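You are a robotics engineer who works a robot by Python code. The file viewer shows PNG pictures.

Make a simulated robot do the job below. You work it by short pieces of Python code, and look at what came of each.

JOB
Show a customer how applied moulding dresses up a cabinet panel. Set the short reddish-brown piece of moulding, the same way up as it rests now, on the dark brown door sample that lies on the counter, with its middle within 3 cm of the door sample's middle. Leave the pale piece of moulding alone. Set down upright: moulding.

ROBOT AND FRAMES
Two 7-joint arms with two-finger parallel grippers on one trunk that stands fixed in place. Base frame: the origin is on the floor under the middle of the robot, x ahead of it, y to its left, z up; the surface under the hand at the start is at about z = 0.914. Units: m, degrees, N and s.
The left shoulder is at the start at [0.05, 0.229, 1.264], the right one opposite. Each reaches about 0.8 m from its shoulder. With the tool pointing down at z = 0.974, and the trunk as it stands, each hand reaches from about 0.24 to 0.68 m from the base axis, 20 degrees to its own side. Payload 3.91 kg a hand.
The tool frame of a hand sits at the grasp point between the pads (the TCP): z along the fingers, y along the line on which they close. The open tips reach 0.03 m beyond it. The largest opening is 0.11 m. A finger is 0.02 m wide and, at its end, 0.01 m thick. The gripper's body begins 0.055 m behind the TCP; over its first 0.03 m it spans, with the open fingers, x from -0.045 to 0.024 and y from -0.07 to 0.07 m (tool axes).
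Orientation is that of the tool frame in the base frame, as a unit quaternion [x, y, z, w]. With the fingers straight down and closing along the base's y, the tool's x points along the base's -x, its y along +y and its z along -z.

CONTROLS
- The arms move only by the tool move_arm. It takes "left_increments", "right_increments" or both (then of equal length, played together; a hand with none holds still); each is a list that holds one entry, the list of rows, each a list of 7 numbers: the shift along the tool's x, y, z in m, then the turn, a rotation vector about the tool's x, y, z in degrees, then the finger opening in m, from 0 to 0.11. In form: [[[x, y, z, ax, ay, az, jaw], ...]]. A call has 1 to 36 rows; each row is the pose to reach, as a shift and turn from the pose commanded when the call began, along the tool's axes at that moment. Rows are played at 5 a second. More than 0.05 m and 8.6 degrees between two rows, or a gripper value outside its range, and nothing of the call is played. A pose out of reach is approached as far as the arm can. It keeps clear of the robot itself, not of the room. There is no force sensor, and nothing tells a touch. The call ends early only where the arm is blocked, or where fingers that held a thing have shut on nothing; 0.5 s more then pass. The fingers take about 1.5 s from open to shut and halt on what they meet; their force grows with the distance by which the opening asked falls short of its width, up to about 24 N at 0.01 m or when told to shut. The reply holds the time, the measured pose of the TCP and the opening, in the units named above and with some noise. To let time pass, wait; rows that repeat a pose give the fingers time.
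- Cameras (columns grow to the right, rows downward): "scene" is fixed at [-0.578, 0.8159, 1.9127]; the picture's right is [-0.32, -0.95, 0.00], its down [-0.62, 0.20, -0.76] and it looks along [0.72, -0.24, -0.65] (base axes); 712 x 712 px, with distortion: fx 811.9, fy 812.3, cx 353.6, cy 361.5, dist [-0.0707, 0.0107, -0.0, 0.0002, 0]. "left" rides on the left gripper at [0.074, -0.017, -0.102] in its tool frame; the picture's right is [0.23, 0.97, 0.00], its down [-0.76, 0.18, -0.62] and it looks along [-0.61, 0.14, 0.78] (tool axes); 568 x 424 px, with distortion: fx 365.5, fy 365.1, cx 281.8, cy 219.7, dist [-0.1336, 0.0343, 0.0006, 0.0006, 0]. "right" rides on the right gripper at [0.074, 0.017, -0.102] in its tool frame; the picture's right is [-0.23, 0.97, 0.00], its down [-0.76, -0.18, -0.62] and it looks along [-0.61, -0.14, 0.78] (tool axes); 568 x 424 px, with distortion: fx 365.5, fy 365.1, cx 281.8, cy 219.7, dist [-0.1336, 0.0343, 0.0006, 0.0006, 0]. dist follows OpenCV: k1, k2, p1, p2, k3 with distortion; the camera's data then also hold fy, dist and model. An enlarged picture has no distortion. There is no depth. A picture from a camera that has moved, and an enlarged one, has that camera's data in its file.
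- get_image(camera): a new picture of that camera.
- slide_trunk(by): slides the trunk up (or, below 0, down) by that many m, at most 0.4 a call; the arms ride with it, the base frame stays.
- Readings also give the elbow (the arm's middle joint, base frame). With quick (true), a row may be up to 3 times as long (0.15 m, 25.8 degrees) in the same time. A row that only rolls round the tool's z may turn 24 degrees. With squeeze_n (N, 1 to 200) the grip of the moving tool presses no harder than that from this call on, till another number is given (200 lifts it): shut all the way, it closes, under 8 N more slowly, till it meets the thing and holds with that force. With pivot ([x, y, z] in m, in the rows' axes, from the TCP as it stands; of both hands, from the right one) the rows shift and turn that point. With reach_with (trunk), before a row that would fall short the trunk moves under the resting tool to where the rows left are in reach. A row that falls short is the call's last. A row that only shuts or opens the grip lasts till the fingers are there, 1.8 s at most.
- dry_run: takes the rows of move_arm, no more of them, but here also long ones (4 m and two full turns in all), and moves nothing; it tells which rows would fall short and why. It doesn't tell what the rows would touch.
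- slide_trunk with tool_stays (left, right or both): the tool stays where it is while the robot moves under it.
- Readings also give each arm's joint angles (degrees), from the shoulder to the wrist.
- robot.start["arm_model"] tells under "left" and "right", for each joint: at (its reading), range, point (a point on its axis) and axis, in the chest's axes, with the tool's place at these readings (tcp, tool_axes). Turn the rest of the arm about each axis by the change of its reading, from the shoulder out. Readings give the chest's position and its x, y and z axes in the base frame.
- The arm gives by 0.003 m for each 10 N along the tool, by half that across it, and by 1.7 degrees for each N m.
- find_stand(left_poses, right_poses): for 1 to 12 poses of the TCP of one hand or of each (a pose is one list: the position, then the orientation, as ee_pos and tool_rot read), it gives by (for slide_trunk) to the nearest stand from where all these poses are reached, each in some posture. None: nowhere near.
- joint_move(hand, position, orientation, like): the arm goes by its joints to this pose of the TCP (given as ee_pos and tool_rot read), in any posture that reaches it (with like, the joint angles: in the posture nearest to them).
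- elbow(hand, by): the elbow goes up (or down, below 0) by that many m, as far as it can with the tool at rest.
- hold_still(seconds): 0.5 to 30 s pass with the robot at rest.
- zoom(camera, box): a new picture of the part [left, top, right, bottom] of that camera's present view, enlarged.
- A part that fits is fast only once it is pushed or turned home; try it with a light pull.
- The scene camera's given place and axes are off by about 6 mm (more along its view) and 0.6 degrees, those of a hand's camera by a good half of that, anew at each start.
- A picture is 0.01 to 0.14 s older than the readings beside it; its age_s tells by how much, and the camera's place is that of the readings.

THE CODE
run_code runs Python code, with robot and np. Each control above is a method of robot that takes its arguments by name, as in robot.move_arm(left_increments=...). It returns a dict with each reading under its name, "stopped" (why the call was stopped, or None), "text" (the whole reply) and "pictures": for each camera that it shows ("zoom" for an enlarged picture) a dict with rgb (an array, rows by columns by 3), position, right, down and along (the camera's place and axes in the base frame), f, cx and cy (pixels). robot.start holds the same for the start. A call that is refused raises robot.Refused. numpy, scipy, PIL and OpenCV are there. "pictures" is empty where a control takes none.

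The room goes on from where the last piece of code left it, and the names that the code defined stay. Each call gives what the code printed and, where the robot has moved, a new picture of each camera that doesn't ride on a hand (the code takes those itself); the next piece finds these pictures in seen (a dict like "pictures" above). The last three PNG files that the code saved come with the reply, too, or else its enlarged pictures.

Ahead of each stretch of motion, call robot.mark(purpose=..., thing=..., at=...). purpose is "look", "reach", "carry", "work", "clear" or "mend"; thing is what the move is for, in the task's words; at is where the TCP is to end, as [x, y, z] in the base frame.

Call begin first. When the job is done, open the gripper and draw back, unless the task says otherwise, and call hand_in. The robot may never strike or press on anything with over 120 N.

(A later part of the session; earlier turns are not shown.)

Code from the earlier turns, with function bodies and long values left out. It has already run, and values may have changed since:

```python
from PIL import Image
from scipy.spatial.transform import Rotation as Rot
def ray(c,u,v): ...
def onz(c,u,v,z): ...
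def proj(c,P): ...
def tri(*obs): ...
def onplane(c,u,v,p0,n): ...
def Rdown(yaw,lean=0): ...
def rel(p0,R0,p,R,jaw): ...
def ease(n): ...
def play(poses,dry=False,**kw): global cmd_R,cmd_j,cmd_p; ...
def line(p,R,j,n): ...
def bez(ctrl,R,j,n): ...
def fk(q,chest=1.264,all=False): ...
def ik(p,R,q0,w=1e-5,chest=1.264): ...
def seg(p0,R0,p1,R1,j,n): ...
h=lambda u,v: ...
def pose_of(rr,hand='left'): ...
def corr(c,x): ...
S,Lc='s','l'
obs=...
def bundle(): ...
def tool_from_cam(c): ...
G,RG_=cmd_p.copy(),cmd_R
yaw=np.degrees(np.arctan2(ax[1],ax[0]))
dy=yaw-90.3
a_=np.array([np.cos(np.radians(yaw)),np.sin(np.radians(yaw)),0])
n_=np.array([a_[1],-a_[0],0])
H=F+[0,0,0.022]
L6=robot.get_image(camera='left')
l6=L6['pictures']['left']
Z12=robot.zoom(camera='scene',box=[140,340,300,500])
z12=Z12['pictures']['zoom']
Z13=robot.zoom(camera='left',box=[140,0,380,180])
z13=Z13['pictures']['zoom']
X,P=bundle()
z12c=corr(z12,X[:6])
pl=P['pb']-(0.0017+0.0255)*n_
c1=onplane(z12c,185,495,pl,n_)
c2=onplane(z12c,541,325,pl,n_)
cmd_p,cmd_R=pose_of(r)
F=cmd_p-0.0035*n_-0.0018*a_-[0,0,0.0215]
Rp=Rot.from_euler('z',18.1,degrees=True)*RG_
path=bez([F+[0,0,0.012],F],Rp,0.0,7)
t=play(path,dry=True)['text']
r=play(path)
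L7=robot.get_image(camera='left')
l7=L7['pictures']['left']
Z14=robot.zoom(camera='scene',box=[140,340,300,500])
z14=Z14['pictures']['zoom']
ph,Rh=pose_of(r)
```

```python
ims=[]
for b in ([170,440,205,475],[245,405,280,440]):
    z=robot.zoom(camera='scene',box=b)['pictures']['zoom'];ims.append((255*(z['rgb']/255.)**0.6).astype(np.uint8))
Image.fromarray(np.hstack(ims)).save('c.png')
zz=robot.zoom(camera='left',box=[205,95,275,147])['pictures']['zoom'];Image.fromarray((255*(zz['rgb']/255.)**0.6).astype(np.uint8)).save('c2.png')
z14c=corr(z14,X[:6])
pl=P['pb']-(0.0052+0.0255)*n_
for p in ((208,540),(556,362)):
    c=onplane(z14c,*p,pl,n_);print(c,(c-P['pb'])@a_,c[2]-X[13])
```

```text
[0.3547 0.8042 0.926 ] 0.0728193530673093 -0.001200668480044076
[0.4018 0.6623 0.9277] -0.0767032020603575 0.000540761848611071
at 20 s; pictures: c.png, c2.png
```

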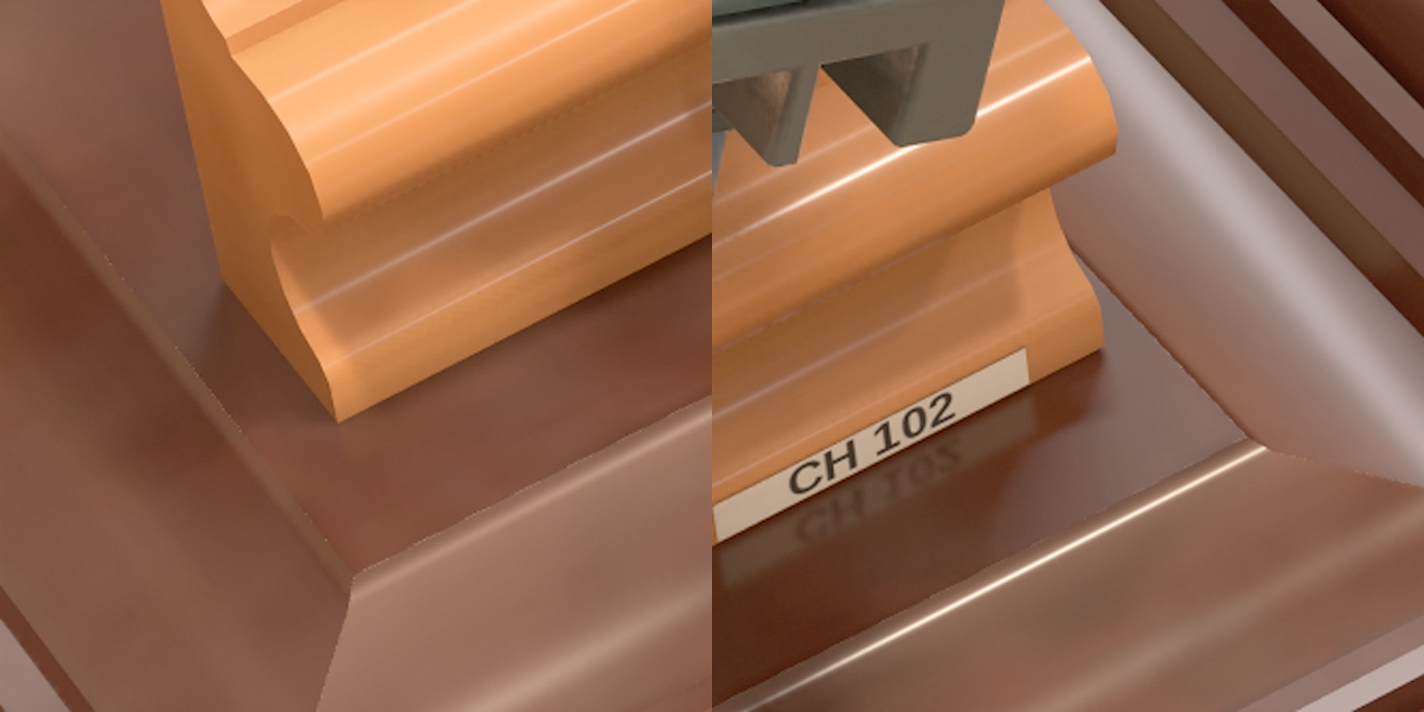

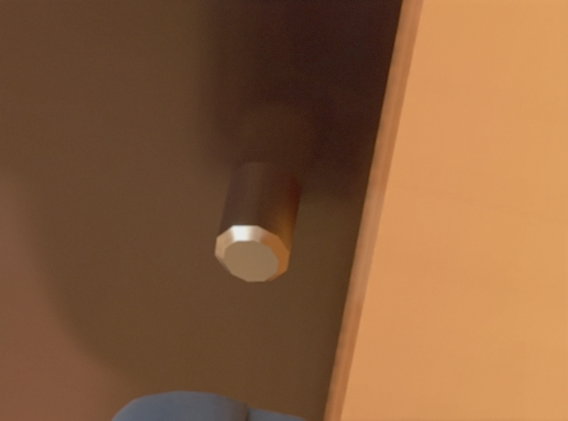

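```python
U=cmd_p-0.075*a_+[0,0,0.135]
up=bez([cmd_p-0.02*a_+[0,0,0.08],U],cmd_R,0.075,9)
t=play(up,dry=True)['text'];print(t);assert t.startswith('every')
robot.mark(purpose='clear',thing='reddish-brown piece of moulding',at=[float(v) for v in U])
r=play([(cmd_p,cmd_R,0.075)])
assert r['left_width']>0.065
r=play([(p,R,0.075) for p,R,j in up])
L8=robot.get_image(camera='left'); l8=L8['pictures']['left']
Image.fromarray(l8['rgb']).resize((1136,848),Image.LANCZOS).save('l8.png')
Z15=robot.zoom(camera='scene',box=[140,340,300,500]); z15=Z15['pictures']['zoom'];Image.fromarray(z15['rgb']).save('z15.png')
```

```text
every row is in reach
stopped None | pos [0.3833, 0.7396, 0.9726] err [-0.0005 -0.0011 -0.0001] rot err [-0.0897  0.0748  0.3374] w 0.0747 [45.8, 66.5, -37.0, 42.5, 51.5, -81.6, 79.8] [0.0002, 0.0, 1.2642]
stopped None | pos [0.4094, 0.6697, 1.1077] err [0.002  0.0002 0.    ] rot err [0.0019 0.0088 0.3214] w 0.0747 [56.8, 71.6, -36.7, 64.6, 50.9, -105.2, 89.3] [0.0002, 0.0, 1.2642]
at 23 s; pictures: scene, l8.png, z15.png
```

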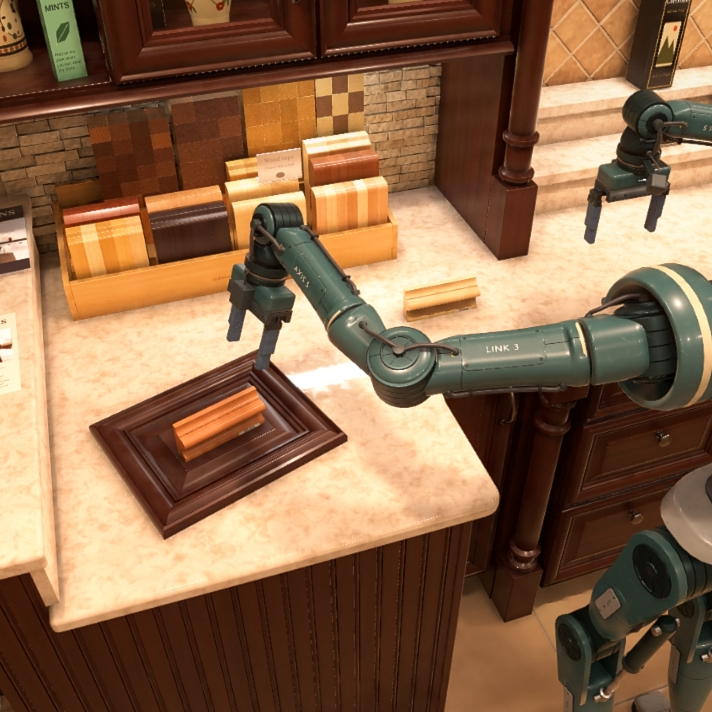

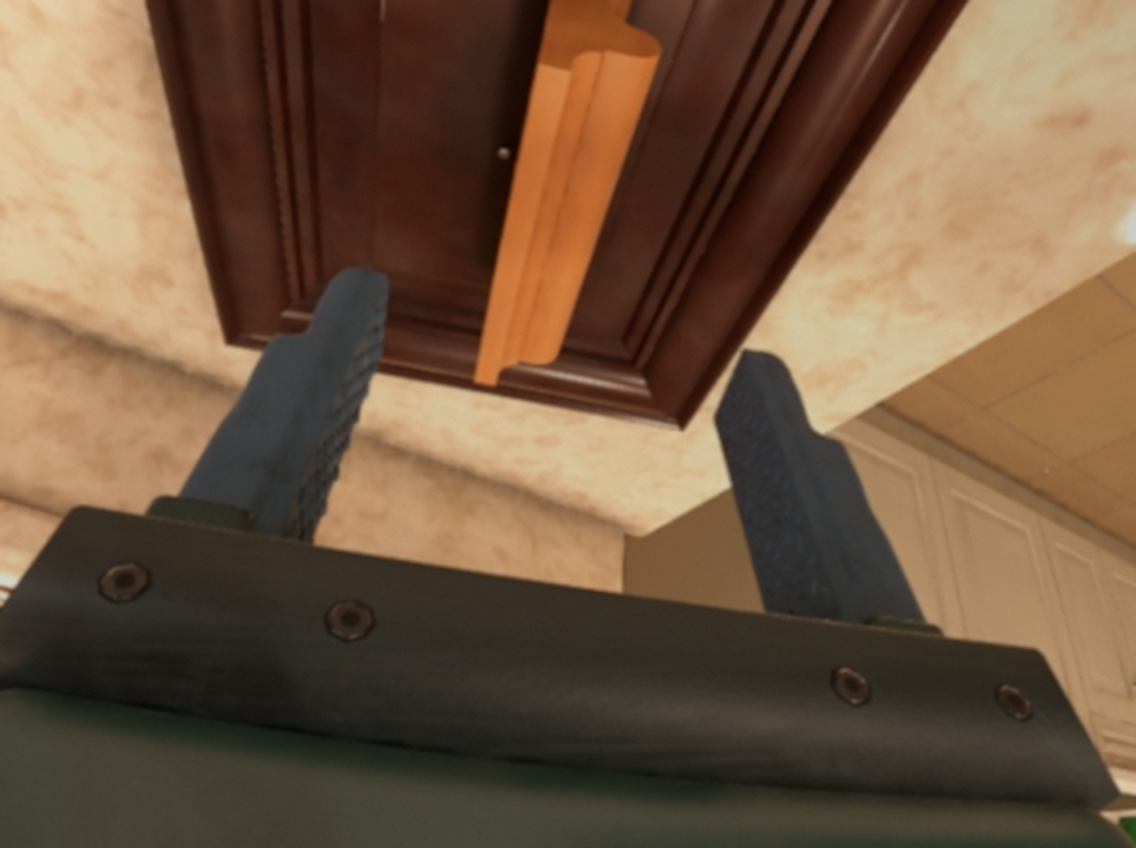

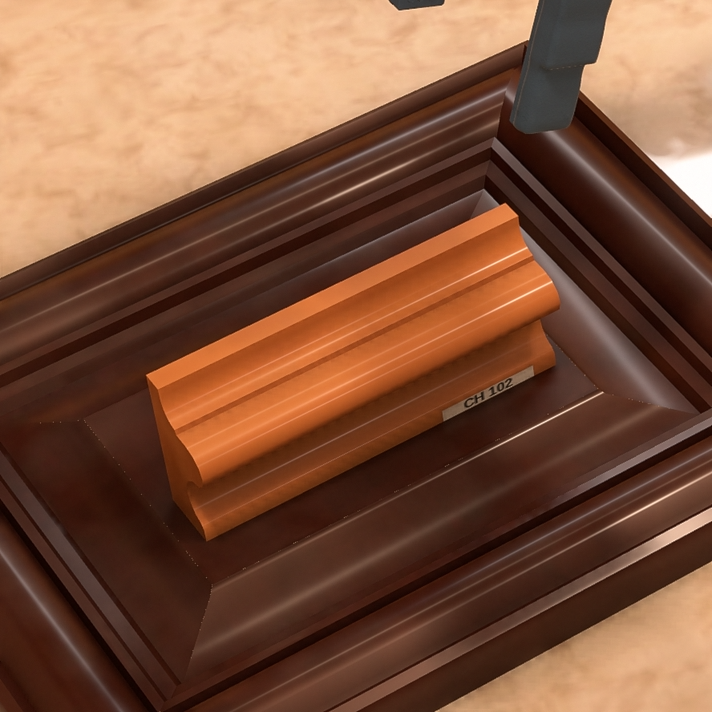

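```python
zc=corr(z15,X[:6])
c1=onz(zc,207,541,X[13]);c2=onz(zc,555,365,X[13])
mid=(c1+c2)/2+(0.0255-0.0175)*n_
door=(P['dnl']+P['dfr'])/2
print(c1,c2,'mid',mid,'door',door,'dist',np.linalg.norm((mid-door)[:2]))
print('top corner',tri((zc,147,376),(corr(l8,X[6:12]),*h(475,381))),'bottom back',onz(zc,173,500,X[13]))
```

```text
[0.3532 0.8047 0.9272] [0.4008 0.663  0.9272] mid [0.3846 0.7363 0.9272] door [0.4069 0.7448 0.913 ] dist 0.023853793995242845
top corner (array([0.3779, 0.813 , 0.9917]), [0.0001602925053656208, 0.0001602925053652962]) bottom back [0.3775 0.8133 0.9272]
at 23 s; pictures: none, as the robot has not moved
```

Request:
hand_in()

```text
Handed in.
```

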